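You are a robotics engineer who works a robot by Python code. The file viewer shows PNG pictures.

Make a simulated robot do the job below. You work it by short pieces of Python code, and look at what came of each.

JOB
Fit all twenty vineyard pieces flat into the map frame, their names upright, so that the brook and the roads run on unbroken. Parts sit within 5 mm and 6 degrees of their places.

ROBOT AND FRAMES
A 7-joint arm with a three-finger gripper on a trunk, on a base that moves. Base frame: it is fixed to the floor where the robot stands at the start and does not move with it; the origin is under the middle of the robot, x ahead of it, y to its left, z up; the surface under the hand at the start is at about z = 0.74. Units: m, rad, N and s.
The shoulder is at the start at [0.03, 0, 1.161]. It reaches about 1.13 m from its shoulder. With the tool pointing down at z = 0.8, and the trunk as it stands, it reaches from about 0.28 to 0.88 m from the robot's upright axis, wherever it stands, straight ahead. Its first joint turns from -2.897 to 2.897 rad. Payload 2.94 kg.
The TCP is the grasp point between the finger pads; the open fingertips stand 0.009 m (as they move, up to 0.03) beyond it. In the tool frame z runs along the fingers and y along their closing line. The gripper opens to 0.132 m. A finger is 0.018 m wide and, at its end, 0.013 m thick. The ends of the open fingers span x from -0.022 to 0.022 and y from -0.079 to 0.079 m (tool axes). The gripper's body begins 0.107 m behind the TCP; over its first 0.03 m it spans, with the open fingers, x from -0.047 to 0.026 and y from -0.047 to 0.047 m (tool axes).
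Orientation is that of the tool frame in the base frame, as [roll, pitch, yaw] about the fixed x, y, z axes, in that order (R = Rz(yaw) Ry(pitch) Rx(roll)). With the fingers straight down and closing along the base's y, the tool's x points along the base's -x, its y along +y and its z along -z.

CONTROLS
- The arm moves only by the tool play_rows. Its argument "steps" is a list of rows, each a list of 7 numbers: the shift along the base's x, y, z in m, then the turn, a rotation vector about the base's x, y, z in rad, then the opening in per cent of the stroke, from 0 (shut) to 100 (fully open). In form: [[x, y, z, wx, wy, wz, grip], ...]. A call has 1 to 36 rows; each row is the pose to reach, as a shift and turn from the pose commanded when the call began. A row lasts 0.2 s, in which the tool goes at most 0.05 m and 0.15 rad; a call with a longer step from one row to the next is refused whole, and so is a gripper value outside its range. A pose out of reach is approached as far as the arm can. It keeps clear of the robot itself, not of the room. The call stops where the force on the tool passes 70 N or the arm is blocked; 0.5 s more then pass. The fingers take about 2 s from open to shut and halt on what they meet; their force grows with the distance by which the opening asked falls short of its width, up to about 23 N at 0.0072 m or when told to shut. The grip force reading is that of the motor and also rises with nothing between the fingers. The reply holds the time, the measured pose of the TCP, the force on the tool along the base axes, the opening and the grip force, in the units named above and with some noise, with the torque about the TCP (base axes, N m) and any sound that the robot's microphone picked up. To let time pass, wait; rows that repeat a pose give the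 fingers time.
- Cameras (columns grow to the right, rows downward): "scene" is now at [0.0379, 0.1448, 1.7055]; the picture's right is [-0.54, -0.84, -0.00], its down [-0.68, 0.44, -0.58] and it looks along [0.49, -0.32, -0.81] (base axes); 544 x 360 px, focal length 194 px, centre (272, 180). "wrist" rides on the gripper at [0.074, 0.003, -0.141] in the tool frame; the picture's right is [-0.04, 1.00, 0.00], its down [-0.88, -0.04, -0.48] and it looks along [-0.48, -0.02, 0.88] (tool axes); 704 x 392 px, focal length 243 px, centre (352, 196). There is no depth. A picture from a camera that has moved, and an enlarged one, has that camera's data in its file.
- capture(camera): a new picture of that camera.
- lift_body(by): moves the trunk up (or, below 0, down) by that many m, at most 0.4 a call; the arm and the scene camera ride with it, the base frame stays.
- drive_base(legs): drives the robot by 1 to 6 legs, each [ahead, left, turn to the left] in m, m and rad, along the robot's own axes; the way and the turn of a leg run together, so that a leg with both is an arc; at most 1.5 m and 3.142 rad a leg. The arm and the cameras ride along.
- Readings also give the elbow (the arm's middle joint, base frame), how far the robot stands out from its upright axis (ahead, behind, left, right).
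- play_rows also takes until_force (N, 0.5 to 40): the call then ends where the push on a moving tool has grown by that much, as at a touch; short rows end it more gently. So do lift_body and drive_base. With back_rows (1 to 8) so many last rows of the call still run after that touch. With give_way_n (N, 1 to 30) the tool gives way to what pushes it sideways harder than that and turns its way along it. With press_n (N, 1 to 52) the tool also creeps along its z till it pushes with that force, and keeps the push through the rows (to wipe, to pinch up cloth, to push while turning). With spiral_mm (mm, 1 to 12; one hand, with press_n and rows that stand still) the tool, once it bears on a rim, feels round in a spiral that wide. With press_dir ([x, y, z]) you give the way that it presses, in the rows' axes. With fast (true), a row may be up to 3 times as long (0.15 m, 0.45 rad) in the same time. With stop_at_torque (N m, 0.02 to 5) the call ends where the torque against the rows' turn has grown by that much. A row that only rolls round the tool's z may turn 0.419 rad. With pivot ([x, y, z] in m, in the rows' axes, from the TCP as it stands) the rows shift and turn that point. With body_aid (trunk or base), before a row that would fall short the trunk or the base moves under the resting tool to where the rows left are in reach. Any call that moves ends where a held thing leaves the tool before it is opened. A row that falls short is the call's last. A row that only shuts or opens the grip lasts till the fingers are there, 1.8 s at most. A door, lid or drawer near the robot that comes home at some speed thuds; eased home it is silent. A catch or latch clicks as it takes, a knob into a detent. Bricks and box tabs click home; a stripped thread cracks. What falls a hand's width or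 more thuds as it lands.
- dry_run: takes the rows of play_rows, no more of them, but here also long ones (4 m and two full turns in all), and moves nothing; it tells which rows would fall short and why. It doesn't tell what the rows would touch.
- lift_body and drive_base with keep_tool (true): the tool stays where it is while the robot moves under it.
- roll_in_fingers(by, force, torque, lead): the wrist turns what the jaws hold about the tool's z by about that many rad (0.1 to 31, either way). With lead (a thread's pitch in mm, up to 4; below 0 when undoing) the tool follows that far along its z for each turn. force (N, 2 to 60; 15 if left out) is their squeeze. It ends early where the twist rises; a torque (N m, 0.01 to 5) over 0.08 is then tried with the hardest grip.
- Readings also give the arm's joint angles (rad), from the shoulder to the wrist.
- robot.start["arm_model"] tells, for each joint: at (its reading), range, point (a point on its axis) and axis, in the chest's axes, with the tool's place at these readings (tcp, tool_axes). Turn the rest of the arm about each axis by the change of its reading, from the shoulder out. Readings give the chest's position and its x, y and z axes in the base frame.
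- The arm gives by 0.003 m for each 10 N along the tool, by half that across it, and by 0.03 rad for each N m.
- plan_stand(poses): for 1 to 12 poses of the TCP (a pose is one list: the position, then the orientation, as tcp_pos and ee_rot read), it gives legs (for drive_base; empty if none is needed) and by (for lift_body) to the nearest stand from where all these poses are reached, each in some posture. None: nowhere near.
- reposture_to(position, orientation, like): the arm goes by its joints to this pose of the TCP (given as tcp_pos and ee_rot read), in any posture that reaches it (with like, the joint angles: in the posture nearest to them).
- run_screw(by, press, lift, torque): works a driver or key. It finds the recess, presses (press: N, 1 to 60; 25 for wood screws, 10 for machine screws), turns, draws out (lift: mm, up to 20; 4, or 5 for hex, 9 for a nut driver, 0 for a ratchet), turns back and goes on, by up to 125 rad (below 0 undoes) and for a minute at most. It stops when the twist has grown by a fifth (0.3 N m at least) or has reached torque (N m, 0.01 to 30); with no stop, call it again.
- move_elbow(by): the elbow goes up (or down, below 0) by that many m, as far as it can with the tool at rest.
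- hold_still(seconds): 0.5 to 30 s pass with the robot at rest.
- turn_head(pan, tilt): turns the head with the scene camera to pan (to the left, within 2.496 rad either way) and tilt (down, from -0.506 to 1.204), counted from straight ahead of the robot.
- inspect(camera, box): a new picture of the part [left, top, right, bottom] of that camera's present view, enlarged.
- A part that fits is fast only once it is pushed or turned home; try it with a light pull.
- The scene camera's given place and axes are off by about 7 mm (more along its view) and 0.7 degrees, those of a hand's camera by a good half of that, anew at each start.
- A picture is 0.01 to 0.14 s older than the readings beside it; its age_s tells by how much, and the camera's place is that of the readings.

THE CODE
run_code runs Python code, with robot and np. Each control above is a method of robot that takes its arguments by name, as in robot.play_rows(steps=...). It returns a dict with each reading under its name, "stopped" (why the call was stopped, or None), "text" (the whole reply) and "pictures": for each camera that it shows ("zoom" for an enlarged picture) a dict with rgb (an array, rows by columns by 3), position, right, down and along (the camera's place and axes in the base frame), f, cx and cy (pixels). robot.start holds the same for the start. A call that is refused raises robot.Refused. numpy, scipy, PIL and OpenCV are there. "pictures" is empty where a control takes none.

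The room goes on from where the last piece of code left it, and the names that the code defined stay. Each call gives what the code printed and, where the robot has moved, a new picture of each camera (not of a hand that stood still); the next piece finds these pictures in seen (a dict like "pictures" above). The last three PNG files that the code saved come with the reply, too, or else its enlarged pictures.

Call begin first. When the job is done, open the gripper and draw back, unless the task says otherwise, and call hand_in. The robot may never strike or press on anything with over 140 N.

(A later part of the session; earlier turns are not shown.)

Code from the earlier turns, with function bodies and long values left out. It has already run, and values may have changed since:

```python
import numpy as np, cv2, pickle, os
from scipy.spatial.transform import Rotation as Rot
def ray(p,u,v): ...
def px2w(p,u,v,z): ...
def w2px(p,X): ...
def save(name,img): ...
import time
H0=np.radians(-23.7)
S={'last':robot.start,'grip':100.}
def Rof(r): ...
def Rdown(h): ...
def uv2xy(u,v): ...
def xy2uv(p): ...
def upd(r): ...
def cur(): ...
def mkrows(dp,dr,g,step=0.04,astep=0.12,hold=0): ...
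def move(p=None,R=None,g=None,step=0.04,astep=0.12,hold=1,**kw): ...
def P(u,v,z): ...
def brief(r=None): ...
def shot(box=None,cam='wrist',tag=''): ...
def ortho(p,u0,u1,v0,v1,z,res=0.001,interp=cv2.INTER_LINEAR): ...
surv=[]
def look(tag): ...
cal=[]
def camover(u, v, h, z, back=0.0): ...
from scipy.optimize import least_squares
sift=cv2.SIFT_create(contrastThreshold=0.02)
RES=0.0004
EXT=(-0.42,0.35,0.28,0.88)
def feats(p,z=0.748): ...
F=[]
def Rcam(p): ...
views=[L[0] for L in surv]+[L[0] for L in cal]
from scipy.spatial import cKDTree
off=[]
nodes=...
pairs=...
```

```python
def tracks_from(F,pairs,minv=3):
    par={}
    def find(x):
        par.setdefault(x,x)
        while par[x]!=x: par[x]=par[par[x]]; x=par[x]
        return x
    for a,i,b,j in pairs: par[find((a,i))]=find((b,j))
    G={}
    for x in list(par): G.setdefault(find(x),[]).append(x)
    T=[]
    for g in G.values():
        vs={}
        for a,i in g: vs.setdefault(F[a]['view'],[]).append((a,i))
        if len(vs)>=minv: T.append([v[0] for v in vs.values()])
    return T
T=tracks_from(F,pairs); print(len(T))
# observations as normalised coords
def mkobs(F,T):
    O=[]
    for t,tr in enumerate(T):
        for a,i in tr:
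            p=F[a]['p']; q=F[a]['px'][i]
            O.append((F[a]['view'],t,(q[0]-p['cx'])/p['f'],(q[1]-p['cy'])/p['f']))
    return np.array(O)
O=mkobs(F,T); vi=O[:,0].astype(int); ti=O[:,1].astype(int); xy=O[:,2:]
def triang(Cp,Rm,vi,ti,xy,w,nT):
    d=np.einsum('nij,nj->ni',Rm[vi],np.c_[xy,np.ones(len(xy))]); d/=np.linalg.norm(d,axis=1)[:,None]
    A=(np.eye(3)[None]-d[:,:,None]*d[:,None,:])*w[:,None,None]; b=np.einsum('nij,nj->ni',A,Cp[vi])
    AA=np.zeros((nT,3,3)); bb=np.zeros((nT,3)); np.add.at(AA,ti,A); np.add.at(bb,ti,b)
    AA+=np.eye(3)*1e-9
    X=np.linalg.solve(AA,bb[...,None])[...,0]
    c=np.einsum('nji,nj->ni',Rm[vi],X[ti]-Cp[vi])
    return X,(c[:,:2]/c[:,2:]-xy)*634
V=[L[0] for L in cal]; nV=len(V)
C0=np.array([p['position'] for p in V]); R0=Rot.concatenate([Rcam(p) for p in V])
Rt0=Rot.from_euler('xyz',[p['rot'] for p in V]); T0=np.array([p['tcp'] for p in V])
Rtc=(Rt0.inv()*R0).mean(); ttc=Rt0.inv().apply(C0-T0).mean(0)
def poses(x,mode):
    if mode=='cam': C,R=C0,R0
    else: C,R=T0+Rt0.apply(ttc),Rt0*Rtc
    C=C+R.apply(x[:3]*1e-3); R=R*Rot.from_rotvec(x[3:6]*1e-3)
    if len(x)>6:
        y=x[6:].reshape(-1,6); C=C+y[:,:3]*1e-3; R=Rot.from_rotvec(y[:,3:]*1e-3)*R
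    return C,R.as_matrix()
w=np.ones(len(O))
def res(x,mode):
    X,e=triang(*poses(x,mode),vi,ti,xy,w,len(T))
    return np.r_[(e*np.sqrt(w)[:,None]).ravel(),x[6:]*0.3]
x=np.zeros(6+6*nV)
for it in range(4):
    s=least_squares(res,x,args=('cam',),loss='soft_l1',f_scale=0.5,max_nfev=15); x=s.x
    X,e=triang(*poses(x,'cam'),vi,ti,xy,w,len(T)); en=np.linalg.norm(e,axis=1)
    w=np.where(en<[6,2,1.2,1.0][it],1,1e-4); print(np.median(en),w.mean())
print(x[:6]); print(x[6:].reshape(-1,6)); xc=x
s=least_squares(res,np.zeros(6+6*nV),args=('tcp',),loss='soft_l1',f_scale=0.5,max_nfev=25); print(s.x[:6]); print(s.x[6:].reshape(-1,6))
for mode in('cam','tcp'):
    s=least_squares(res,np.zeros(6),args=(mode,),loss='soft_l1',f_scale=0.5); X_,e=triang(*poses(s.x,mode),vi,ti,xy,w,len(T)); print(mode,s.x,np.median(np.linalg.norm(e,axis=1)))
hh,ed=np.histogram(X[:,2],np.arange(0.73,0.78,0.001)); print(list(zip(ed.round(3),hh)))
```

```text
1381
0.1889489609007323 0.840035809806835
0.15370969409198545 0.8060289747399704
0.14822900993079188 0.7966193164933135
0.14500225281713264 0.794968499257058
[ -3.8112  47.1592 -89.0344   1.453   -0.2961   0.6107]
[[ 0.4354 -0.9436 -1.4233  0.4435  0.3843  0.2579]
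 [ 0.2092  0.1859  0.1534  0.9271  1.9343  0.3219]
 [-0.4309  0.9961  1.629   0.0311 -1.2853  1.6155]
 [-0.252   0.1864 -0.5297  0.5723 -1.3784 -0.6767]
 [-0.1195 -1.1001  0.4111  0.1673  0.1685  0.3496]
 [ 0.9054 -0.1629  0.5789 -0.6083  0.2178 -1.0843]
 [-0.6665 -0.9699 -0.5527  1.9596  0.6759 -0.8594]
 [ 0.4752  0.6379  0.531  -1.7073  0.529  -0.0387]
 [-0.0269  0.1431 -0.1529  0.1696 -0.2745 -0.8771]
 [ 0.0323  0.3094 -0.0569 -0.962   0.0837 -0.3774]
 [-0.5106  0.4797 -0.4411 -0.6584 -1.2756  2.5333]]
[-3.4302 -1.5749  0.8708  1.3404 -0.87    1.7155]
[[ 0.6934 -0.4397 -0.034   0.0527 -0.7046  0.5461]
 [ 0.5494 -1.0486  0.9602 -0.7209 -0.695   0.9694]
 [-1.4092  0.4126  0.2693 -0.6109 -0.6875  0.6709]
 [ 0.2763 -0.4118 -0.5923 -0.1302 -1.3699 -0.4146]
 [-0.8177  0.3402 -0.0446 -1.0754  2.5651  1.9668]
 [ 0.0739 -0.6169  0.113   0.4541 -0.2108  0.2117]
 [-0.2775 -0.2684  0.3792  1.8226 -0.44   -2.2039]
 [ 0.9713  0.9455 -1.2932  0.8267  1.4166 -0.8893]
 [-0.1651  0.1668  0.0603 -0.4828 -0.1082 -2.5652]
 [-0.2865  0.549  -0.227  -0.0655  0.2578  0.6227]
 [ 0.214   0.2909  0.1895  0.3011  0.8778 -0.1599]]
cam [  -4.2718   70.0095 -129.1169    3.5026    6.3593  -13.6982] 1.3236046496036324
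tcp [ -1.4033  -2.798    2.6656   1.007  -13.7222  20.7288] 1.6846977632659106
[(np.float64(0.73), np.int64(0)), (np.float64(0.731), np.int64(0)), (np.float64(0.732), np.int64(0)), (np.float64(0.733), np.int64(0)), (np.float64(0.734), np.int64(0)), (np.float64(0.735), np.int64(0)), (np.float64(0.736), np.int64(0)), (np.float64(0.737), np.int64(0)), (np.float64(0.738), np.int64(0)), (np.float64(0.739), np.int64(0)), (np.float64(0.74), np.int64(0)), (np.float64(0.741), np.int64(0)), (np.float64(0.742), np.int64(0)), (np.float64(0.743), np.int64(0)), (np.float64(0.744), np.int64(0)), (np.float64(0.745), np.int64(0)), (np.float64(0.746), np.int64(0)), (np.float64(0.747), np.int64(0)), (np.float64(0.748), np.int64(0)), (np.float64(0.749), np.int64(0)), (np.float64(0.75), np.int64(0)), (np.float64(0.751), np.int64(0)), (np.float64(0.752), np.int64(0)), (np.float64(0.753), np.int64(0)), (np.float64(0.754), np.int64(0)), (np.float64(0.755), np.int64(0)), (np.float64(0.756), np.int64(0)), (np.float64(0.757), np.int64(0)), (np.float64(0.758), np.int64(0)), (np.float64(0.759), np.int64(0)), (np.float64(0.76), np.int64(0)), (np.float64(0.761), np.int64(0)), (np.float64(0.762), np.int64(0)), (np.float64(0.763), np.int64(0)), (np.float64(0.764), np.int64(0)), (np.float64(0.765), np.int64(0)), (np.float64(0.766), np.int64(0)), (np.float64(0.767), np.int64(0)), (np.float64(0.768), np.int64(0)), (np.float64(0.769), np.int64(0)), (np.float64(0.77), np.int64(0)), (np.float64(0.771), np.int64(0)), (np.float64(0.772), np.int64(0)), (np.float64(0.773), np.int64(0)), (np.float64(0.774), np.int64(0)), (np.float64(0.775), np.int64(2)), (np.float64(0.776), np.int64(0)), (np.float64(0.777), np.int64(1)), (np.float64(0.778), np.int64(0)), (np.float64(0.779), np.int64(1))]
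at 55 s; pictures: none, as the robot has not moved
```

```python
p=surv[5][0]
print('card',xy2uv(px2w(p,165,155,0.74)),xy2uv(px2w(p,200,232,0.74)),[ (z,xy2uv(px2w(p,62,385,z))) for z in (0.9,0.95,1.0)])
def sync():
    p,R=cur(); S['cp']=p.copy(); S['cR']=R
sync()
def move(p=None,R=None,g=None,step=0.04,astep=0.12,hold=1,**kw):
    """move by dead reckoning of the commanded pose; turns about z go the way the wrist allows"""
    if g is not None: S['grip']=float(g)
    p0,R0=S['cp'],S['cR']
    dp=np.zeros(3) if p is None else np.asarray(p,float)-p0
    dr=np.zeros(3) if R is None else (R*R0.inv()).as_rotvec()
    if R is not None and abs(dr[2])>0.3:
        p1=p0+dp; db=np.arctan2(p1[1],p1[0])-np.arctan2(p0[1],p0[0])
        q7=S['last']['joint angles'][6]+db-dr[2]
        if abs(q7)>2.97:
            n=np.linalg.norm(dr); dr=dr*(n-2*np.pi)/n
            q7=S['last']['joint angles'][6]+db-dr[2]
            assert abs(q7)<2.99,'wrist limit'
    n=int(max(1,np.ceil(np.linalg.norm(dp)/step),np.ceil(np.linalg.norm(dr)/astep)))
    done=0
    while done<n:
        k=min(n-done,36-hold)
        rows=[[*(dp*(i+1)/n),*(dr*(i+1)/n),S['grip']] for i in range(k)]
        if done+k==n: rows+=[rows[-1]]*hold
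        r=upd(robot.play_rows(steps=[[float(x) for x in a] for a in rows],**kw))
        S['cp']=S['cp']+dp*k/n; S['cR']=Rot.from_rotvec(dr*k/n)*S['cR']; done+=k
        err=np.linalg.norm(np.array(r['tcp_pos'])-S['cp'])
        if r['stopped'] or err>0.006:
            print('resync; err',err); 
            if not r['stopped']: print(r['text'][:600])
            sync(); break
    return r
_shot=shot
def shot(box=None,cam='wrist',tag=''):
    p=_shot(box,cam,tag); p['cp']=S['cp'].copy(); p['cR']=S['cR'].as_quat(); return p
def zoomon(X,half,ref=None,tag=''):
    """zoomed wrist shot round world point X, half = half height in m"""
    ref=ref or robot.capture(camera='wrist')['pictures']['wrist']
    pts=np.array([X+np.array([a,b,0])*half for a,b in [(np.cos(t),np.sin(t)) for t in np.linspace(0,6.28,12)]])
    q=w2px(ref,pts); lo,hi=q.min(0),q.max(0); c=(lo+hi)/2
    hh=max((hi-lo)[1]/2,(hi-lo)[0]/2*392/704,392/12); hw=hh*704/392
    c=np.clip(c,[hw,hh],[704-hw,392-hh])
    return shot([c[0]-hw,c[1]-hh,c[0]+hw,c[1]+hh],tag=tag)
ROUGH=dict(HARE=(-0.022,0.697),SUN=(-0.137,0.722),PLUM=(-0.215,0.548),BEE=(-0.325,0.553),MOON=(-0.295,0.422),ROSE=(-0.168,0.362),
 fBL=(0.0,0.39),fTL=(0.0,0.55),fTR=(0.26,0.55),fBR=(0.26,0.39),LIME=(0.453,0.36),WELL=(0.572,0.388),STONE=(0.572,0.52),CROSS=(0.426,0.553),
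 HILL=(0.562,0.648),OAK=(0.552,0.765),MILL=(0.43,0.686),SAND=(0.278,0.70),P1=(0.284,0.83),G2=(0.143,0.855),FOX=(0.168,0.745),OWL=(-0.09,0.855),CLAY=(-0.27,0.78),G1=(-0.358,0.815))
PV={}
def visit(n):
    u,v=ROUGH[n]; xy=uv2xy(u,v); d=np.linalg.norm(xy); b=np.arctan2(xy[1],xy[0])
    if d<0.76 and n not in('SAND',): h=H0; back=0.02
    else: h=b-np.radians(150); back=0.0 if d<0.9 else 0.02
    r=move(camover(u,v,h,0.89,back),Rdown(h),hold=3)
    print(n,(np.array(r['tcp_pos'])-S['cp'])*1000,(Rof(r)*S['cR'].inv()).as_rotvec()*1000,r['joint angles'])
    PV[n]=look(n)+[zoomon(P(u,v,0.748),0.065,tag=n)]
for n in list(ROUGH)[:14]: visit(n)
```

```text
card [0.7273 0.702 ] [0.7228 0.8572] [(0.9, array([0.9516, 1.0622])), (0.95, array([0.8309, 0.9547])), (1.0, array([0.7101, 0.8473]))]
HARE [-1.9055  0.4182  0.5   ] [-3.5074  5.914  -1.9384] [0.4, 0.707, 0.435, 1.096, -0.005, 0.902, 0.016]
SUN [-1.221   2.2657  1.8   ] [-3.5074  5.914  -1.9384] [0.248, 0.812, 0.372, 0.977, -0.003, 0.979, 0.168]
PLUM [-0.2477  1.8051  2.1   ] [-3.8034  2.7616  0.0527] [0.07, 0.422, 0.583, 1.426, -0.007, 0.71, 0.349]
BEE [1.0598 0.092  0.5   ] [-3.0019  4.5914  1.0573] [-0.084, 0.543, 0.522, 1.283, -0.005, 0.794, 0.499]
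MOON [-1.93    0.9067  0.    ] [-2.9996  4.5929  0.0573] [-0.154, 0.255, 0.663, 1.627, -0.005, 0.597, 0.571]
ROSE [ 1.3571  1.579  -1.1   ] [-4.8336  5.3943  1.0603] [0.028, 0.044, 0.749, 1.894, -0.007, 0.457, 0.391]
fBL [-0.3542  0.3648 -0.3   ] [-4.8336  5.3943  1.0603] [0.443, 0.042, 0.747, 1.901, -0.01, 0.452, -0.021]
fTL [-0.5602  2.3765  0.9   ] [-4.8336  5.3943  1.0603] [0.429, 0.353, 0.618, 1.511, -0.007, 0.66, -0.012]
fTR [1.9462 2.1487 0.4   ] [-3.0019  4.5914  1.0573] [0.85, 0.49, 0.552, 1.347, -0.005, 0.75, -0.433]
fBR [-0.6478  1.8371  0.2   ] [-4.8336  5.3943  1.0603] [0.99, 0.187, 0.691, 1.712, -0.009, 0.548, -0.569]
LIME [-1.702   1.0015  0.9   ] [-3.0019  4.5914  1.0573] [1.29, 0.412, 0.59, 1.438, -0.007, 0.696, -0.871]
WELL [ 0.1913  0.4199 -1.3   ] [-3.0019  4.5914  1.0573] [1.365, 0.689, 0.447, 1.117, -0.007, 0.881, -0.948]
STONE [0.7553 0.6093 1.3   ] [ 0.0365 -5.3764 -3.9673] [1.34, 0.651, 0.466, 1.161, 0.007, 0.857, 2.522]
CROSS [ 0.2226  1.0546 -1.3   ] [-4.0415  7.22    4.0668] [1.059, 0.723, 0.426, 1.084, -0.009, 0.906, -0.642]
at 92 s; pictures: scene, wrist, 240_zoom.png, 241_zoom.png, 243_zoom.png
```

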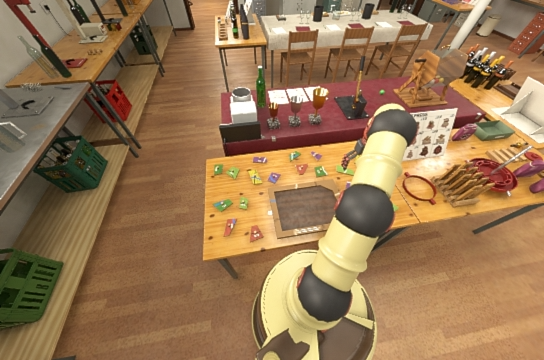

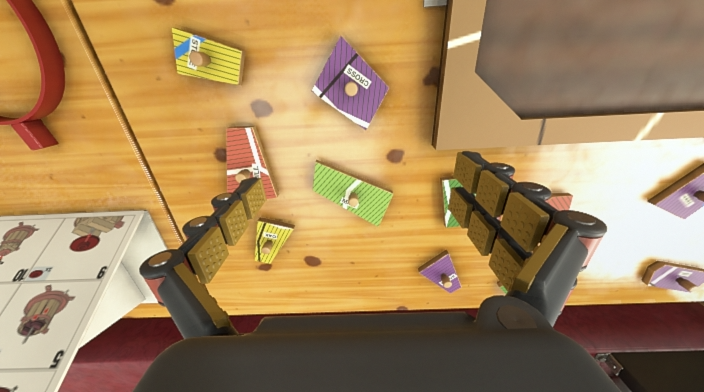

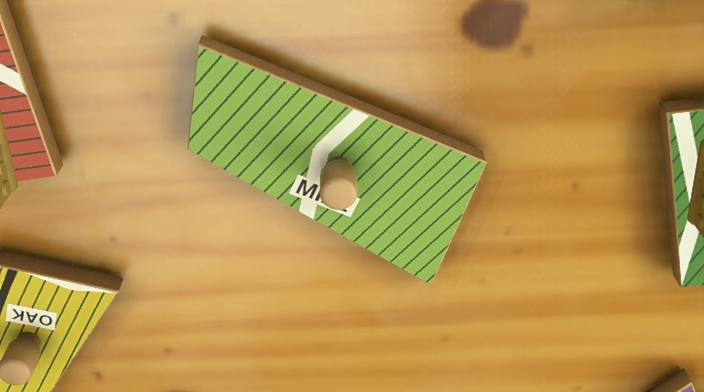

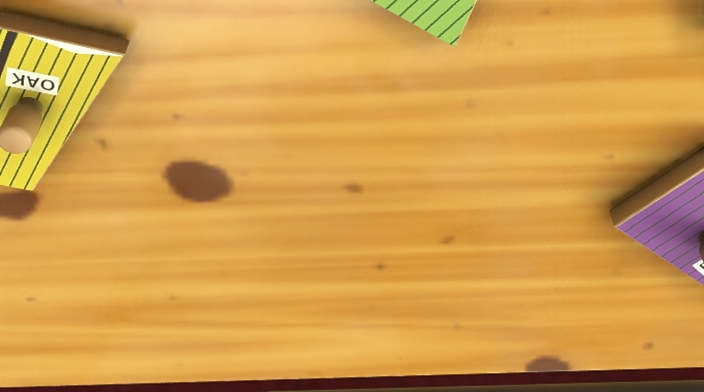

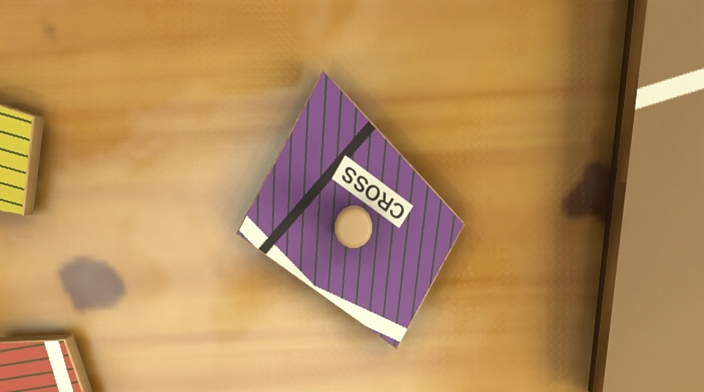

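```python
for n in list(ROUGH)[14:]: visit(n)
tiles=[]
for n in ROUGH:
    if n[0]=='f': continue
    u,v=ROUGH[n]; im,m=ortho(PV[n][-1],u-0.065,u+0.065,v-0.065,v+0.065,0.748,0.00045,cv2.INTER_AREA); im=im[:288,:288].copy()
    cv2.putText(im,n,(3,15),0,0.55,(0,0,255),2); tiles.append(im)
save('tiles.png',np.vstack([np.hstack(tiles[i*5:i*5+5]) for i in range(4)]))
pickle.dump(dict(PV=PV,cal=cal,surv=surv),open('data1.pkl','wb'))
```

```text
HILL [1.432  0.5074 0.1   ] [ 4.5438 -6.7825  0.4987] [1.213, 0.904, 0.316, 0.881, 0.009, 1.038, 2.529]
resync; err 0.01571657692734128
time_s: 99.6
tcp_pos: [0.4167, -0.7814, 0.8895]
ee_rot: [-3.136, 0.001, -0.528]
force: [-0.1, -0.3, -0.7]
ft_torque: [-0.01, 0.02, 0.01]
gripper_width: 0.1319
gripper_force: 0.0
joint angles: [1.115, 1.508, -0.106, 0.286, 0.005, 1.449, 2.555]
elbow: [0.2265, -0.4043, 1.1708]
out of reach, approached as far as the arm can: row 4 (row 4: the arm is stretched; short by 0.019 m and 0.017 rad)
joints allow a turn about the tool's z of: [0.349, -5.411]
trunk travel left (down, up): [-0.225, 0.315]
robot x, y, heading: [-0.0027, -0.0024, 0.001]
stands out: [0.502, 0.27, 0.27, 0.868]
chest position: [
OAK [0. 0. 0.] [0. 0. 0.] [1.115, 1.508, -0.106, 0.286, 0.005, 1.449, 2.555]
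MILL [-2.9724  3.2868  1.3   ] [-0.7697 -2.9595  0.9537] [1.061, 0.773, 0.33, 1.157, 0.005, 0.874, 2.525]
SAND [-3.3656  2.0161  0.6   ] [-6.8865 -0.1963  4.0785] [0.881, 0.62, 0.415, 1.34, -0.002, 0.757, 2.525]
P1 [-1.0259  3.4357  0.5   ] [-4.3801 -3.118  -1.2818] [0.815, 0.962, 0.234, 0.923, 0.002, 1.014, 2.545]
resync; err 0.006406549455682014
time_s: 106.5
tcp_pos: [0.6489, -0.4652, 0.8925]
ee_rot: [3.139, -0.009, -0.06]
force: [0.5, 0.0, 0.7]
mean force: [0.42, 0.74, -0.03]
ft_torque: [-0.01, -0.02, 0.01]
gripper_width: 0.1319
gripper_force: 0.1
joint angles: [0.648, 0.901, 0.267, 0.986, 0.005, 0.972, 2.55]
elbow: [0.3486, -0.2376, 1.3591]
joints allow a turn about the tool's z of: [0.349, -5.411]
trunk travel left (down, up): [-0.235, 0.305]
robot x, y, heading: [-0.0027, -0.0024, 0.001]
stands out: [0.743, 0.27, 0.27, 0.555]
chest position: [0.0076, -0.0032, 1.1699]
chest axes: [[1.0, 0.0001, -0.0054], [0.0, 1.0, 0.0032], [0.005
G2 [0. 0. 0.] [0. 0. 0.] [0.648, 0.901, 0.267, 0.986, 0.005, 0.972, 2.55]
FOX [-0.9037 -1.5763 -2.3   ] [2.1387 4.7919 0.8338] [0.719, 0.651, 0.41, 1.29, -0.003, 0.791, 2.534]
OWL [-1.6679 -1.2687 -1.    ] [-1.5932  9.8901  8.1643] [0.372, 0.895, 0.281, 0.99, -0.005, 0.979, 2.552]
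CLAY [ 1.0077  0.124  -1.8   ] [-1.1873  3.8654  3.7988] [0.134, 0.784, 0.346, 1.115, -0.003, 0.894, 2.562]
G1 [ 3.0144 -0.4039 -3.    ] [-3.3855  2.6599  4.1575] [0.047, 0.998, 0.227, 0.862, -0.002, 1.049, 2.569]
at 114 s; pictures: scene, wrist, tiles.png
```

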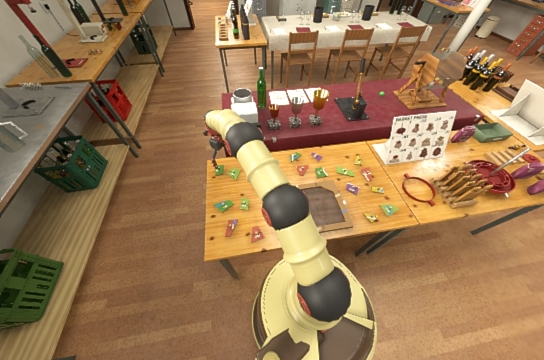

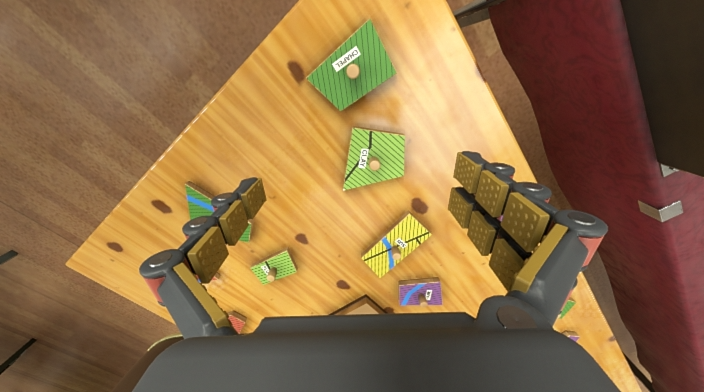

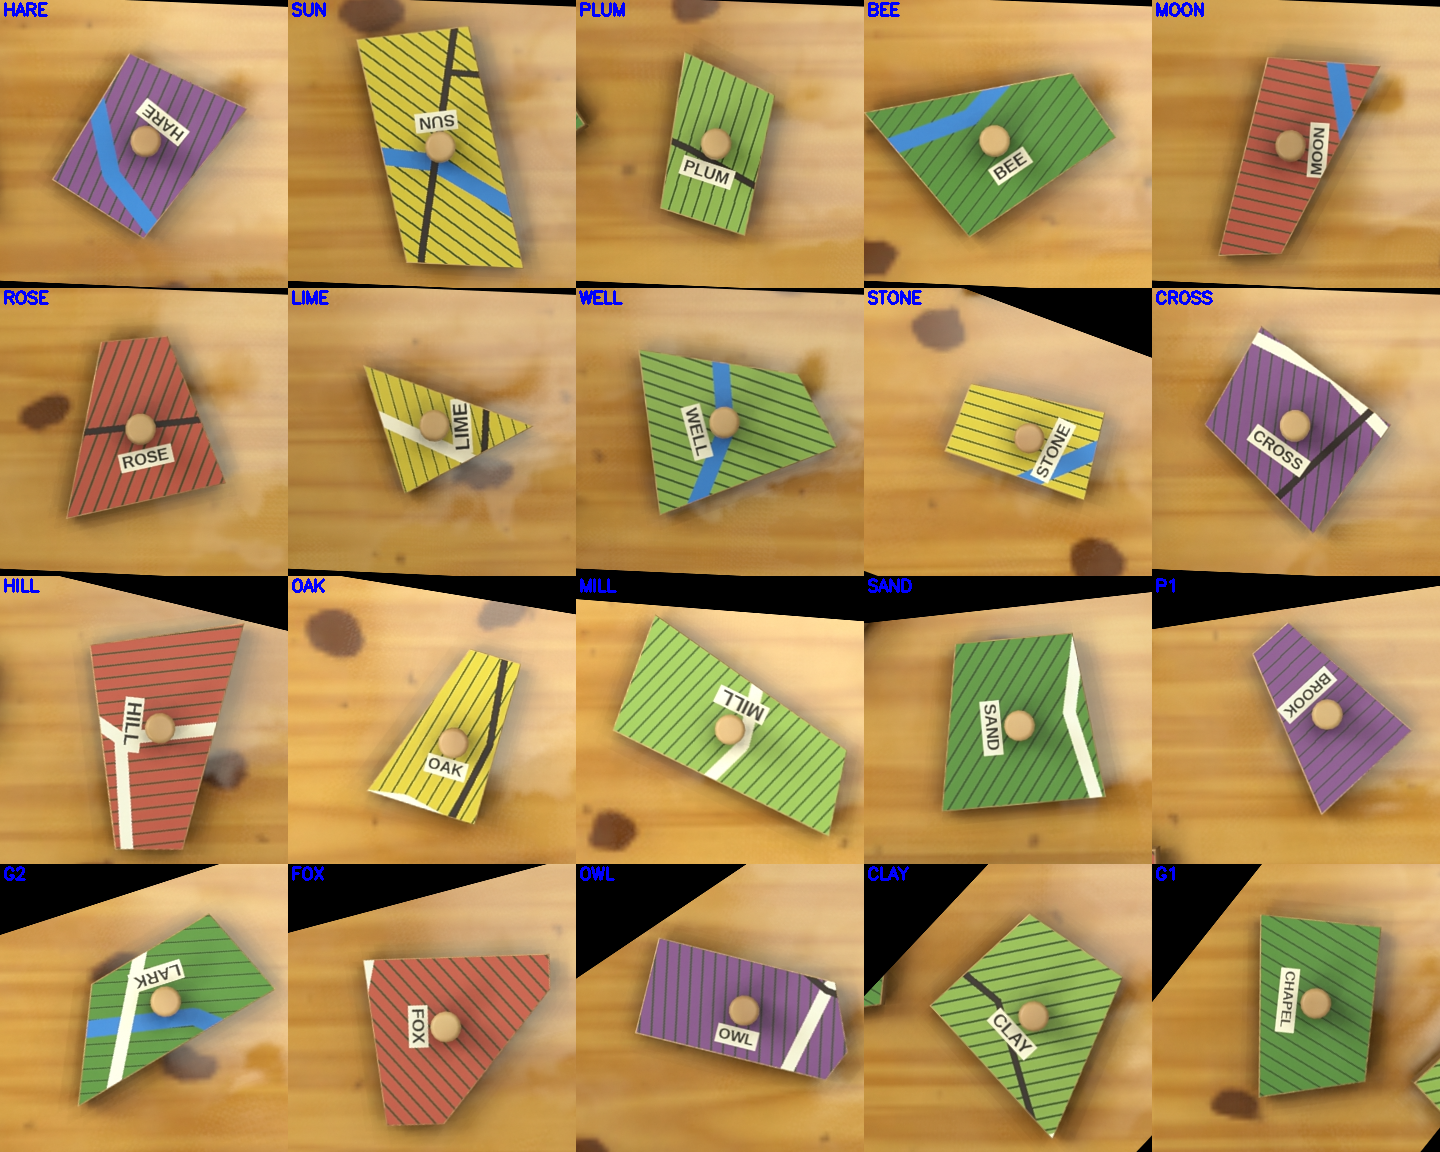

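```python
for a,b in (('P1','BROOK'),('G2','LARK'),('G1','CHAPEL')):
    PV[b]=PV.pop(a); ROUGH[b]=ROUGH.pop(a)
def feats(p,z=0.748,RES=0.0004,lim=(-0.42,0.68,0.28,0.90)):
    h,w=p['rgb'].shape[:2]
    c=xy2uv(px2w(p,[0,w,w,0],[0,0,h,h],z)); cc=xy2uv(p['position'])
    E=(max(c[:,0].min(),lim[0],cc[0]-0.35),min(c[:,0].max(),lim[1],cc[0]+0.35),max(c[:,1].min(),lim[2],cc[1]-0.35),min(c[:,1].max(),lim[3],cc[1]+0.35))
    if E[1]-E[0]<0.03 or E[3]-E[2]<0.03: return None
    im,m=ortho(p,*E,z,RES,cv2.INTER_CUBIC)
    m=cv2.erode(m.astype(np.uint8),np.ones((15,15),np.uint8))
    k,d=sift.detectAndCompute(cv2.cvtColor(im,cv2.COLOR_RGB2GRAY),m)
    if d is None or len(k)<5: return None
    pt=np.array([x.pt for x in k]); 
    uv=np.stack([E[0]+(pt[:,0]+0.25)*RES,E[3]-(pt[:,1]+0.25)*RES],-1)
    X=np.c_[uv2xy(uv[:,0],uv[:,1]).T,np.full(len(uv),z)]
    return dict(uv=uv,px=w2px(p,X),d=d,size=np.array([x.size for x in k]),ang=np.array([x.angle for x in k]))
ALLV=[L[1:] for L in surv]+cal+list(PV.values())
t0=time.time()
F=[]
for i,L in enumerate(ALLV):
    for p in L[::-1]:
        f=feats(p)
        if f: f['view']=i; f['p']=p; F.append(f)
print(len(F),time.time()-t0)
def matchF(A,B,rad=0.012):
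    if (A['uv'].min(0)>B['uv'].max(0)).any() or (B['uv'].min(0)>A['uv'].max(0)).any(): return []
    if 'tree' not in B: B['tree']=cKDTree(B['uv'])
    if 'tree' not in A: A['tree']=cKDTree(A['uv'])
    c=A['tree'].sparse_distance_matrix(B['tree'],rad,output_type='ndarray')
    if len(c)<10: return []
    i,j=c['i'],c['j']; d=np.linalg.norm(A['d'][i]-B['d'][j],axis=1)
    o=np.lexsort((d,i)); i,j,d=i[o],j[o],d[o]
    first=np.r_[True,i[1:]!=i[:-1]]; k=np.where(first[:-1]&~first[1:])[0]
    i1,j1=i[k],j[k]
    ok=(d[k]<0.6*d[k+1])&(d[k]<170)&(np.abs((A['ang'][i1]-B['ang'][j1]+180)%360-180)<10)&(np.abs(np.log(A['size'][i1]/B['size'][j1]))<0.15)&(A['size'][i1]<20)
    return list(zip(i1[ok],j1[ok]))
pairs=[]
for a in range(len(F)):
    for b in range(a+1,len(F)):
        if F[a]['view']==F[b]['view']: continue
        ms=matchF(F[a],F[b])
        if len(ms)>=6: pairs+=[(a,i,b,j) for i,j in ms]
T=tracks_from(F,pairs); O=mkobs(F,T); print(len(pairs),len(T),len(O),time.time()-t0)
```

```text
215 38.51124095916748
95341 3933 22917 57.5348961353302
at 114 s; pictures: none, as the robot has not moved
```

```python
vi=O[:,0].astype(int); ti=O[:,1].astype(int); xy=O[:,2:]
V=[L[0] for L in ALLV]; nV=len(V)
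C0=np.array([p['position'] for p in V]); R0=Rot.concatenate([Rcam(p) for p in V])
Rt0=Rot.from_euler('xyz',[p['rot'] for p in V]); T0=np.array([p['tcp'] for p in V])
Rtc=(Rt0.inv()*R0).mean(); ttc=Rt0.inv().apply(C0-T0).mean(0); print(ttc,Rtc.as_rotvec())
C1=T0+Rt0.apply(ttc); R1=Rt0*Rtc
Cm=(C0+C1)/2; Rm0=Rot.from_rotvec((R1*R0.inv()).as_rotvec()/2)*R0
def BA(iters=14):
    # Gauss-Newton with Schur complement; params: mount(6) + 6 per view
    C=Cm.copy(); R=Rm0; mount=np.zeros(6); w=np.ones(len(O)); nT=len(T)
    X,e=triang(C,R.as_matrix(),vi,ti,xy,w,nT)
    zc=Rtc.inv().apply([0,0,1.])
    for it in range(iters):
        Rm=R.as_matrix()
        X,e=triang(C,Rm,vi,ti,xy,w,nT); en=np.linalg.norm(e,axis=1)
        sc=max(0.3,4*0.6**it); w=1/(1+(en/sc)**2)**2
        w[(X[ti,2]<0.72)|(X[ti,2]>0.79)]=1e-6
        d=X[ti]-C[vi]; c=np.einsum('nji,nj->ni',Rm[vi],d)
        Jp=np.zeros((len(O),2,3)); Jp[:,0,0]=Jp[:,1,1]=1/c[:,2]; Jp[:,:,2]=-c[:,:2]/c[:,2:]**2; Jp*=634
        JX=np.einsum('nij,nkj->nik',Jp,Rm[vi])
        sk=np.zeros((len(O),3,3)); sk[:,0,1]=-d[:,2];sk[:,0,2]=d[:,1];sk[:,1,0]=d[:,2];sk[:,1,2]=-d[:,0];sk[:,2,0]=-d[:,1];sk[:,2,1]=d[:,0]
        Jc=np.concatenate([-JX,JX@sk],2)*1e-3; JX=JX*1e-3
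        ww=w/0.4**2
        import scipy.sparse as sp
        rows=np.arange(2*len(O)).reshape(-1,2,1); sw=np.sqrt(ww)[:,None,None]
        A=sp.csr_matrix(((Jc*sw).ravel(),(np.broadcast_to(rows,Jc.shape).ravel(),np.broadcast_to((vi[:,None]*6+np.arange(6))[:,None,:],Jc.shape).ravel())),shape=(2*len(O),6*nV+6))
        B=sp.csr_matrix(((JX*sw).ravel(),(np.broadcast_to(rows,JX.shape).ravel(),np.broadcast_to((ti[:,None]*3+np.arange(3))[:,None,:],JX.shape).ravel())),shape=(2*len(O),3*nT))
        rr=(e*sw[:,:,0]).ravel()
        Hx=np.zeros((nT,3,3)); np.add.at(Hx,ti,np.einsum('nij,nik->njk',JX*sw,JX*sw)); Hi=sp.block_diag(list(np.linalg.inv(Hx+1e-6*np.eye(3))),format='csr')
        W=A.T@B; H=(A.T@A-W@Hi@W.T).toarray(); g=A.T@rr-W@(Hi@(B.T@rr))
        Cp=Cm+Rm0.apply(mount[:3]*1e-3); Rp=Rm0*Rot.from_rotvec(mount[3:]*1e-3)
        pr=np.c_[(C-Cp)*1e3,(R*Rp.inv()).as_rotvec()*1e3]; sig=np.array([.7]*3+[1.]*3)
        for k in range(nV):
            J=np.zeros((6,6*nV+6)); J[:,6*k:6*k+6]=np.eye(6); M=Rm0[k].as_matrix(); J[:3,-6:-3]=-M; J[3:,-3:]=-M
            J/=sig[:,None]; H+=J.T@J; g+=J.T@(pr[k]/sig)
        J=np.zeros(6*nV+6); J[-6:-3]=zc*30; H+=np.outer(J,J); g+=J*(mount[:3]@zc*30)
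        dx=-np.linalg.solve(H,g); y=dx[:-6].reshape(-1,6)
        C=C+y[:,:3]*1e-3; R=Rot.from_rotvec(y[:,3:]*1e-3)*R; mount+=dx[-6:]
    print('med',np.median(en),'inl',(en<0.7).mean(),'mount',mount,'prior res rms',pr.std(0))
    return C,R,mount,X,w
Cb,Rb,mount,Xb,wb=BA()
cnt=np.bincount(ti,wb>0.3,len(T)); good=cnt>=4
hh,ed=np.histogram(Xb[good,2],np.arange(0.73,0.78,0.0005)); print([(float(a),int(b)) for a,b in zip(ed.round(4),hh) if b>3])
print('mount in tool',Rtc.apply(mount[:3]),Rtc.apply(mount[3:]))
for nm,(Cx,Rx) in dict(cam=(C0,R0),tcp=(C1,R1)).items():
    print(nm,((Cx+Rx.apply(mount[:3]*1e-3)-Cb)*1e3).std(0),((Rx*Rot.from_rotvec(mount[3:]*1e-3)*Rb.inv()).as_rotvec()*1e3).std(0))
for k in range(17,nV):
    p=V[k]; Rt=Rb[k]*Rot.from_rotvec(mount[3:]*1e-3).inv(); Tt=Cb[k]-Rt.apply(mount[:3]*1e-3); Rt=Rt*Rtc.inv(); Tt=Tt-Rt.apply(ttc)
    print(list(PV)[k-17],(Tt-p['cp'])*1e3,(Rt*Rot.from_quat(p['cR']).inv()).as_rotvec()*1e3,(Tt-p['tcp'])*1e3)
```

```text
[ 0.0737  0.0031 -0.1412] [-0.3823 -0.3992  1.5776]
med 0.12096160995204405 inl 0.7694724440371776 mount [-3.8359 -0.9149 -0.4944  1.1067  1.4098 -2.2734] prior res rms [0.4853 0.5205 0.4632 0.7205 0.5861 0.7408]
[(0.734, 50), (0.745, 4), (0.7455, 14), (0.746, 650), (0.7465, 791), (0.747, 5), (0.754, 95), (0.7545, 11)]
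mount in tool [ 1.2045 -3.7875 -0.    ] [-0.2066  1.099  -2.6703]
cam [0.6423 0.6647 0.6847] [0.8056 0.8835 0.9653]
tcp [0.6146 0.7028 0.5605] [1.0859 0.8801 1.102 ]
HARE [-1.3434 -0.086   0.88  ] [-3.0016  5.4238  0.5187] [ 0.5621 -0.5042  0.38  ]
SUN [-1.5431  0.6439  1.3838] [-3.1615  5.6909  0.4462] [-0.3221 -1.6218 -0.4162]
PLUM [-0.8487  1.4305  1.2396] [-5.7668  4.3123  0.3126] [-0.6011 -0.3746 -0.8604]
BEE [0.7169 0.8299 1.7733] [-4.4096  5.0032  0.9282] [-0.3428  0.7379  1.2733]
MOON [-1.5774  0.9514  0.377 ] [-4.7574  4.5459  0.395 ] [0.3526 0.0447 0.377 ]
ROSE [ 1.313   0.777  -0.7798] [-3.2995  4.0766  0.6568] [-0.0441 -0.802   0.3202]
fBL [-0.3215 -2.3513 -0.8514] [-3.6247  5.0461  0.2494] [ 0.0327 -2.7161 -0.5514]
fTL [-0.2494  1.6602  0.2312] [-2.8656  5.0397  0.531 ] [ 0.3108 -0.7162 -0.6688]
fTR [1.55   1.8042 0.6955] [-2.0664  4.4588  0.4996] [-0.3962 -0.3446  0.2955]
fBR [-0.5802  1.3959  0.5298] [-3.1446  4.7048  0.5282] [ 0.0676 -0.4412  0.3298]
LIME [-0.8459  0.5172  1.3348] [-2.41    4.7466  0.2767] [ 0.8561 -0.4843  0.4348]
WELL [ 0.7634  0.6083 -0.942 ] [-2.7326  5.0108  0.5101] [0.5722 0.1884 0.358 ]
STONE [1.2215 0.1374 0.4378] [-1.0118 -5.5054 -3.4143] [ 0.4662 -0.4718 -0.8622]
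CROSS [-0.0764 -0.1165 -1.3316] [-2.6463  6.8038  3.2161] [-0.299  -1.1711 -0.0316]
HILL [0.5714 0.2107 0.3436] [ 5.4493 -5.254   0.2008] [-0.8606 -0.2967  0.2436]
OAK [-0.7792 -1.2667  0.6243] [-0.8002 -0.6427 -2.2311] [-0.7792 -1.2667  0.6243]
MILL [-2.869   2.8465  1.078 ] [-0.9907 -3.6002  2.0754] [ 0.1034 -0.4403 -0.222 ]
SAND [-2.8651  1.8498  0.3801] [-5.1477 -1.469   3.9158] [ 0.5005 -0.1664 -0.2199]
FOX [-0.551  -2.8002 -2.114 ] [0.317  5.3024 1.3424] [ 0.3527 -1.2238  0.186 ]
OWL [-1.792  -2.208  -1.9747] [-2.2872  9.6445  8.0587] [-0.1241 -0.9393 -0.9747]
CLAY [ 0.2955 -1.1275 -1.7124] [-2.3594  3.5663  3.0345] [-0.7122 -1.2515  0.0876]
BROOK [-1.9249  3.1856 -0.2387] [-2.2282 -2.9663 -0.7056] [-0.8989 -0.2501 -0.7387]
LARK [-0.5463 -0.6213 -0.065 ] [0.3835 0.3286 0.8217] [-0.5463 -0.6213 -0.065 ]
CHAPEL [ 2.8537 -0.7009 -2.9232] [-2.3799  1.7767  2.6901] [-0.1607 -0.297   0.0768]
at 114 s; pictures: none, as the robot has not moved
```

```python
def setpose(p,C,R):
    q=dict(p); M=R.as_matrix(); q['position']=np.array(C); q['right'],q['down'],q['along']=M[:,0],M[:,1],M[:,2]; return q
CV=[[setpose(p,Cb[k],Rb[k]) for p in L] for k,L in enumerate(ALLV)]
PVc={n:CV[17+k] for k,n in enumerate(PV)}
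g=good&(np.abs(Xb[:,2]-0.7465)<0.001); A=np.c_[xy2uv(Xb[g]),np.ones(g.sum())]; pl=np.linalg.lstsq(A,Xb[g,2],rcond=None)[0]; print('plane',pl,(A@pl-Xb[g,2]).std())
for zz in (0.7342,0.7542):
    g=good&(np.abs(Xb[:,2]-zz)<0.001); print(np.median(Xb[g,2]),xy2uv(Xb[g]).mean(0))
ZP=0.7465; ZF=0.7543; ZT=0.7343
def mosaic(views,E,z,res):
    acc=None
    us=np.arange(E[0],E[1]-1e-9,res); vs=np.arange(E[3],E[2]+1e-9,-res); U,V_=np.meshgrid(us,vs)
    for p in views:
        im,m=ortho(p,*E,z,res)
        c=xy2uv(p['position']); d=np.hypot(U-c[0],V_-c[1])-p['f']*1e-6; d[~m]=9
        if acc is None: acc=np.zeros_like(im); best=np.full(d.shape,8.)
        k=d<best; acc[k]=im[k]; best[k]=d[k]
    return acc
fv=[p for n in('fBL','fTL','fTR','fBR') for p in PVc[n]]
save('frame.png',mosaic(fv,(-0.09,0.35,0.30,0.64),ZF,0.00033))
tiles=[]
for n in ['HARE','OWL','LIME','FOX']:
    u,v=ROUGH[n]; im,m=ortho(PVc[n][-1],u-0.055,u+0.055,v-0.055,v+0.055,ZP,0.00017,cv2.INTER_CUBIC); tiles.append(im[:640,:640])
save('tiles.png',np.vstack([np.hstack(tiles[:2]),np.hstack(tiles[2:])]))
```

```text
plane [0.     0.0002 0.7463] 0.00011719569677574288
0.734321040275149 [0.0355 0.6598]
0.7543969268314725 [0.1078 0.3703]
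at 114 s; pictures: frame.png, tiles.png
```

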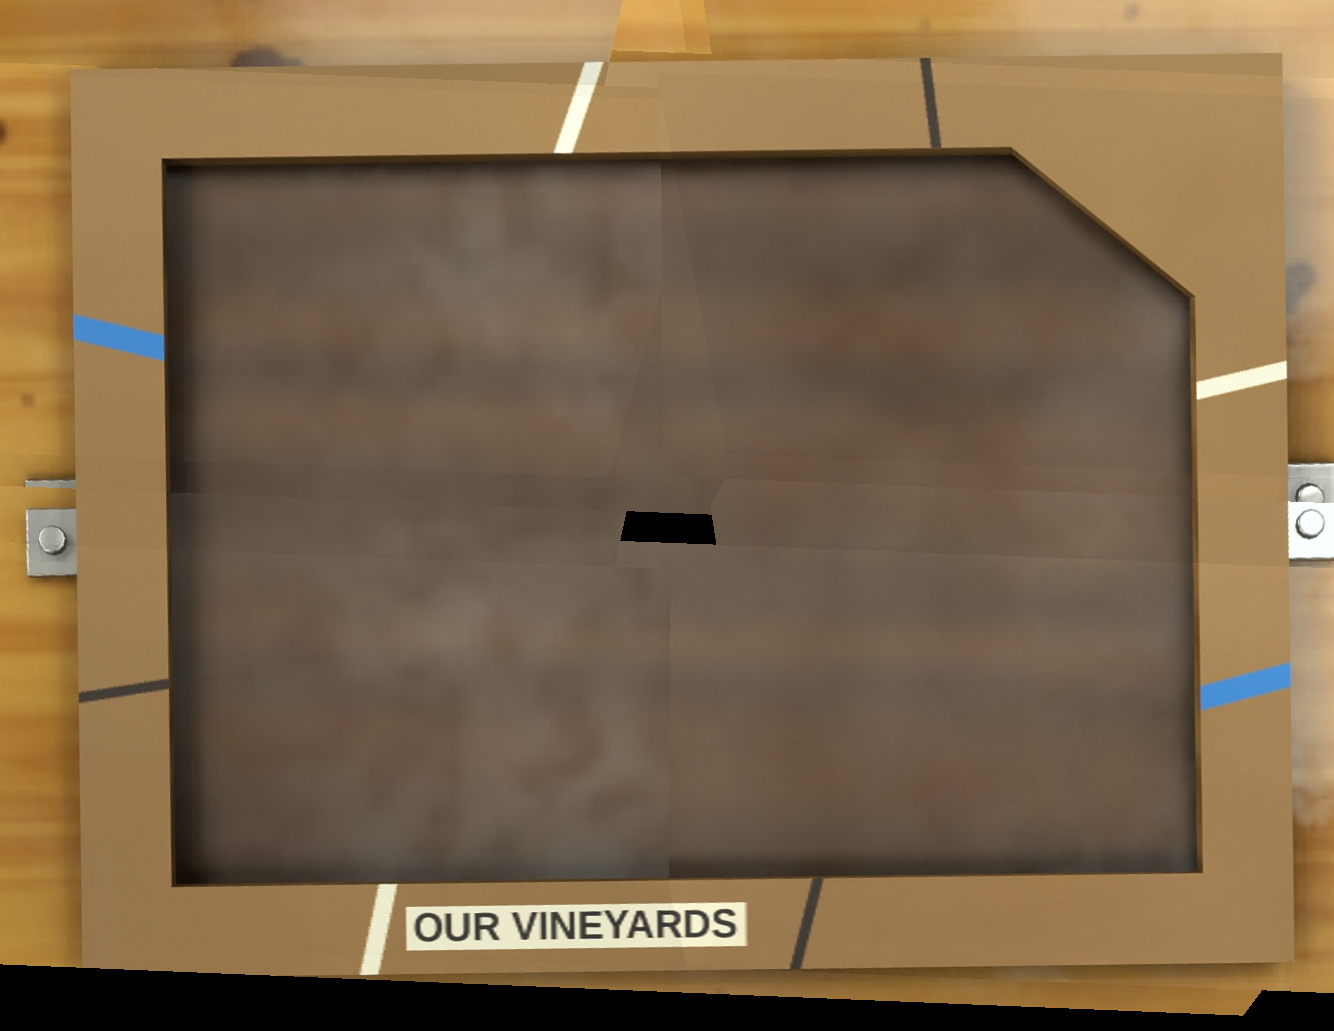

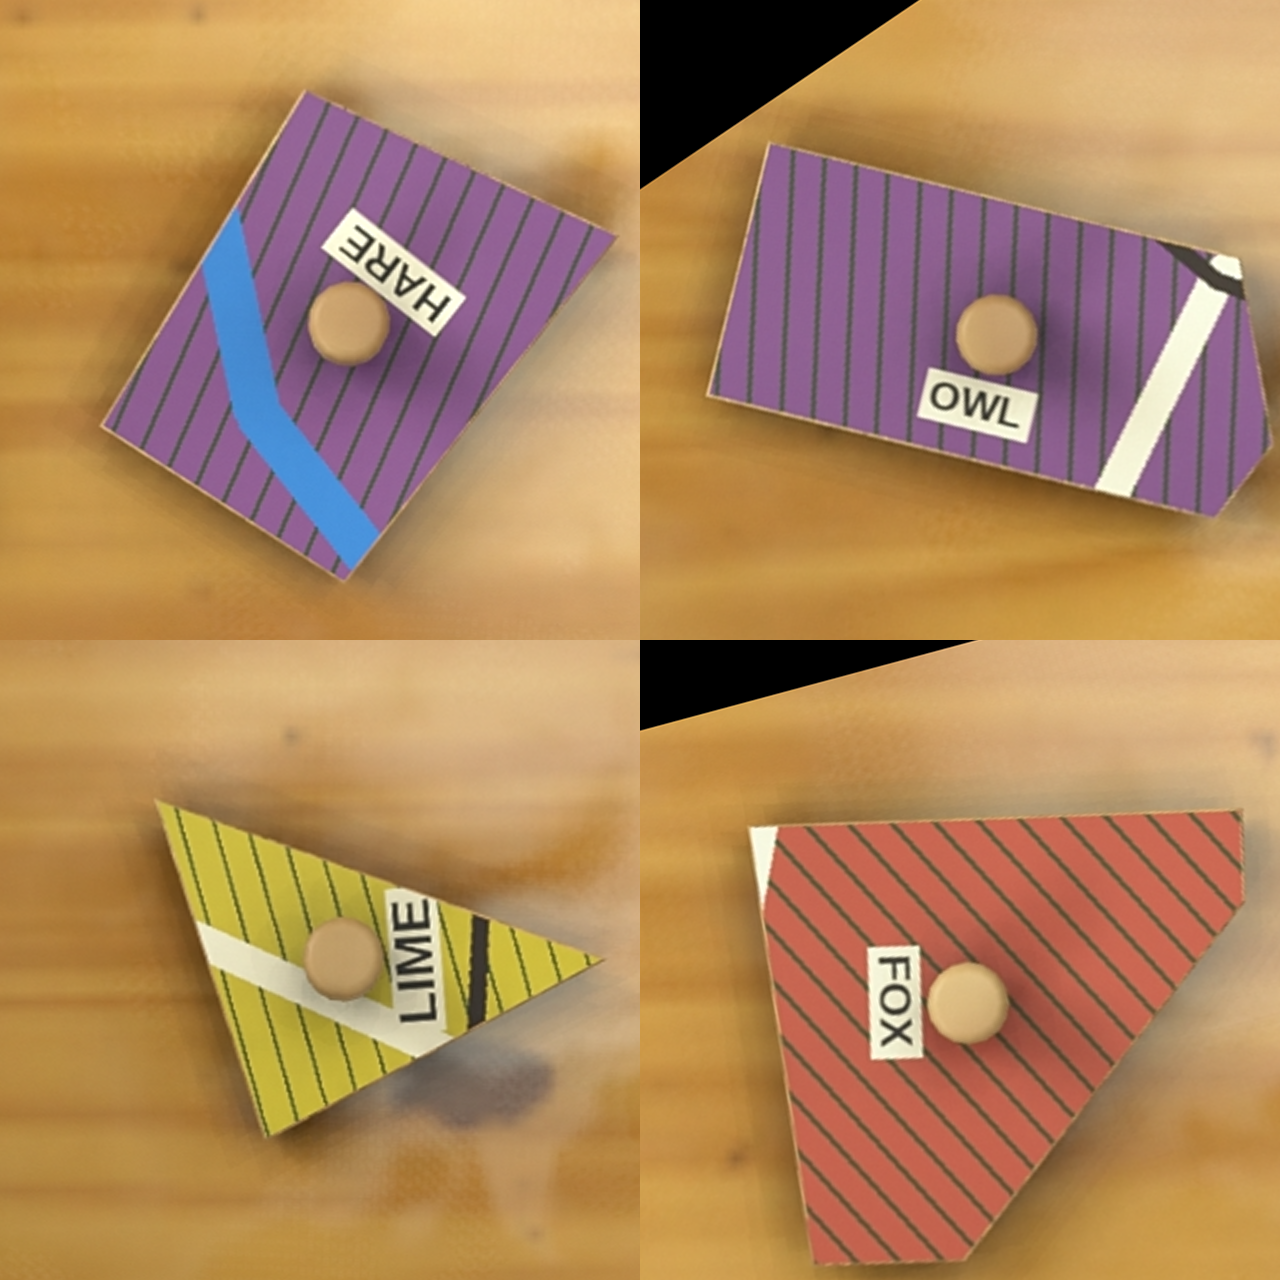

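```python
from scipy.ndimage import map_coordinates, gaussian_filter1d
INIT=dict(HARE=[(129,54),(247,109),(145,238),(52,179)],SUN=[(357,40),(469,26),(523,267),(406,262)],PLUM=[(684,53),(775,95),(745,236),(660,208)],BEE=[(865,113),(1073,73),(1116,136),(969,237)],MOON=[(1268,57),(1381,66),(1282,254),(1218,256)],
ROSE=[(101,342),(168,336),(225,483),(67,518)],LIME=[(363,365),(533,426),(405,493)],WELL=[(639,351),(799,375),(836,446),(660,515)],STONE=[(970,383),(1104,412),(1085,500),(945,450)],CROSS=[(1261,326),(1390,426),(1313,533),(1205,424)],
HILL=[(90,645),(244,624),(183,850),(115,850)],OAK=[(470,649),(520,663),(475,824),(368,791)],MILL=[(655,615),(846,751),(829,836),(613,730)],SAND=[(956,643),(1073,633),(1105,797),(942,811)],BROOK=[(1288,623),(1412,730),(1321,815),(1252,654)],
LARK=[(209,913),(274,989),(78,1106),(91,984)],FOX=[(363,960),(549,954),(550,989),(444,1125),(387,1126)],OWL=[(659,938),(835,982),(847,1052),(826,1080),(636,1033)],CLAY=[(1030,913),(1122,977),(1053,1138),(930,1005)],CHAPEL=[(1261,914),(1381,927),(1366,1081),(1259,1097)])
TXT=dict(HARE=143,SUN=186,PLUM=-15,BEE=35,MOON=87,ROSE=13,LIME=92,WELL=-76,STONE=62,CROSS=-36,HILL=-95,OAK=-15,MILL=152,SAND=-85,BROOK=-136,LARK=196,FOX=-90,OWL=-12,CLAY=-46,CHAPEL=-94)
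NAMES=list(INIT)
def UV3(uv,z):
    uv=np.asarray(uv,float); U,V_=uv[...,0],uv[...,1]
    return np.stack([V_*np.cos(H0)+U*np.sin(H0),V_*np.sin(H0)-U*np.cos(H0),np.zeros_like(U)+z],-1)
def samp(p,X):
    q=w2px(p,X)-0.5; h,w=p['rgb'].shape[:2]
    if 'f32' not in p: p['f32']=p['rgb'].astype(np.float32)
    out=np.stack([map_coordinates(p['f32'][...,c],[q[...,1],q[...,0]],order=1,mode='nearest') for c in range(3)],-1)
    ok=(q[...,0]>=0)&(q[...,0]<=w-1)&(q[...,1]>=0)&(q[...,1]<=h-1)
    return out,ok
def cross2(a,b): return a[...,0]*b[...,1]-a[...,1]*b[...,0]
def lines2poly(Ls):
    out=[]
    for i in range(len(Ls)):
        (a,b),(c,d)=Ls[i-1],Ls[i]; t=cross2(c-a,d-c)/cross2(b-a,d-c); out.append(a+t*(b-a))
    return np.array(out)
def fitedges(p,poly,z,rng=0.0015,rim=np.array([200,160,112.])):
    Ls=[];prof=[]
    for i in range(len(poly)):
        a,b=poly[i],poly[(i+1)%len(poly)]; L=np.linalg.norm(b-a); t=(b-a)/L; n=np.array([t[1],-t[0]])
        s=np.arange(0.0015,L-0.0015,0.0003); o=np.arange(-rng-0.001,rng+0.001,0.00005)
        I,ok=samp(p,UV3(a+s[:,None,None]*t+o[None,:,None]*n,z))
        ins=np.median(I[:,:6].reshape(-1,3),0); d=rim-ins; d=d/np.linalg.norm(d)
        if ins[0]>150 and ins[1]>150 and ins[2]<110 and ins[0]>ins[1]*0.97: d=np.array([.55,-.8,.25])
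        G=gaussian_filter1d(I@d,3,axis=1,order=1)*ok; G=np.clip(G,-3,6)
        best=(-1e9,0,0); f=(s/L); ar=np.arange(len(s))
        for oa in np.arange(-rng,rng,0.00005):
            ob=np.arange(-rng,rng,0.00005); idx=np.rint(((oa*(1-f))[None]+ob[:,None]*f[None]-o[0])/0.00005).astype(int)
            sc=G[ar[None],idx].sum(1); k=sc.argmax()
            if sc[k]>best[0]: best=(sc[k],oa,ob[k])
        Ls.append((a+best[1]*n,b+best[2]*n))
    return lines2poly(Ls)
def area(P_): return cross2(P_,np.roll(P_,-1,0)).sum()/2
def centroid(P_):
    Q=np.roll(P_,-1,0); c=cross2(P_,Q); return ((P_+Q)*c[:,None]).sum(0)/(3*c.sum())
def rot2(a): return np.array([[np.cos(a),-np.sin(a)],[np.sin(a),np.cos(a)]])
PC={}; tiles=[]
for k,n in enumerate(NAMES):
    u,v=ROUGH[n]; q=np.array(INIT[n],float)-[288*(k%5),288*(k//5)]
    uv=np.c_[u-0.065+q[:,0]*0.00045,v+0.065-q[:,1]*0.00045]
    px=w2px(PV[n][-1],UV3(uv,0.748)); p=PVc[n][-1]; poly=xy2uv(px2w(p,px[:,0],px[:,1],ZP))[::-1]
    poly=fitedges(p,poly,ZP); poly=fitedges(p,poly,ZP,0.0006)
    c=centroid(poly); PC[n]=dict(w=poly,c=c)
    res=0.00036; im,m=ortho(p,c[0]-0.068,c[0]+0.068,c[1]-0.068,c[1]+0.068,ZP,res); im=im[:376,:376].copy()
    pp=np.c_[(poly[:,0]-c[0]+0.068)/res-.5,(c[1]+0.068-poly[:,1])/res-.5]
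    cv2.polylines(im,[np.rint(pp*16).astype(np.int32)],True,(0,0,255),1,cv2.LINE_AA,4); cv2.circle(im,(188,188),2,(0,0,255),-1)
    tiles.append(im); print(n,c,round(area(poly)*1e6),np.linalg.norm(np.roll(poly,-1,0)-poly,axis=1)*1000)
print(sum(area(PC[n]['w']) for n in NAMES)*1e6,340*240-60*50/2, sum(np.linalg.norm(np.roll(PC[n]['w'],-1,0)-PC[n]['w'],axis=1).sum() for n in NAMES)*1e3)
save('tiles.png',np.vstack([np.hstack(tiles[i*5:i*5+5]) for i in range(4)]))
```

```text
HARE [-0.0179  0.6959] 3703 [48.5507 74.4078 57.8687 66.2386]
SUN [-0.1315  0.7182] 5391 [ 52.2096 111.7895  50.4213 102.9329]
PLUM [-0.2136  0.5456] 2766 [38.5096 63.8136 45.5596 70.5366]
BEE [-0.3282  0.5523] 4374 [79.5664 34.4348 94.791  72.719 ]
MOON [-0.295   0.4196] 3382 [27.525  95.0091 49.7592 91.3974]
ROSE [-0.1665  0.3607] 3694 [73.5739 71.2324 28.6793 80.8826]
LIME [0.456  0.3596] 1916 [64.5931 80.1438 60.2964]
WELL [0.577  0.3895] 4108 [84.8759 36.6941 71.8248 74.2762]
STONE [0.5761 0.5208] 2291 [66.2424 40.0698 61.2442 32.1382]
CROSS [0.4296 0.5528] 3864 [68.3906 60.6061 73.2398 49.884 ]
HILL [0.5651 0.646 ] 4713 [ 29.3866 105.4395  70.0989  91.5829]
OAK [0.5577 0.7567] 2792 [50.5474 75.7827 23.4473 79.4341]
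MILL [0.4315 0.6832] 4910 [108.7949  39.4919 106.0375  55.2581]
SAND [0.2783 0.698 ] 4670 [72.9984 74.2949 53.243  75.1036]
BROOK [0.2925 0.8328] 2803 [78.4754 54.9832 73.9507 20.9455]
LARK [0.1471 0.8568] 3596 [ 54.5983 102.4848  44.6094  62.039 ]
FOX [0.1688 0.7388] 4377 [25.2991 77.1449 15.1433 82.5494 74.5817]
OWL [-0.0847  0.8532] 3877 [88.383  15.5992 31.7448 81.7627 43.5346]
CLAY [-0.263  0.775] 4373 [80.4892 78.813  50.0654 60.464 ]
CHAPEL [-0.3546  0.8151] 3783 [47.6656 69.3231 53.6935 81.671 ]
75383.57017060659 80100.0 5167.883265129441
at 114 s; pictures: tiles.png
```

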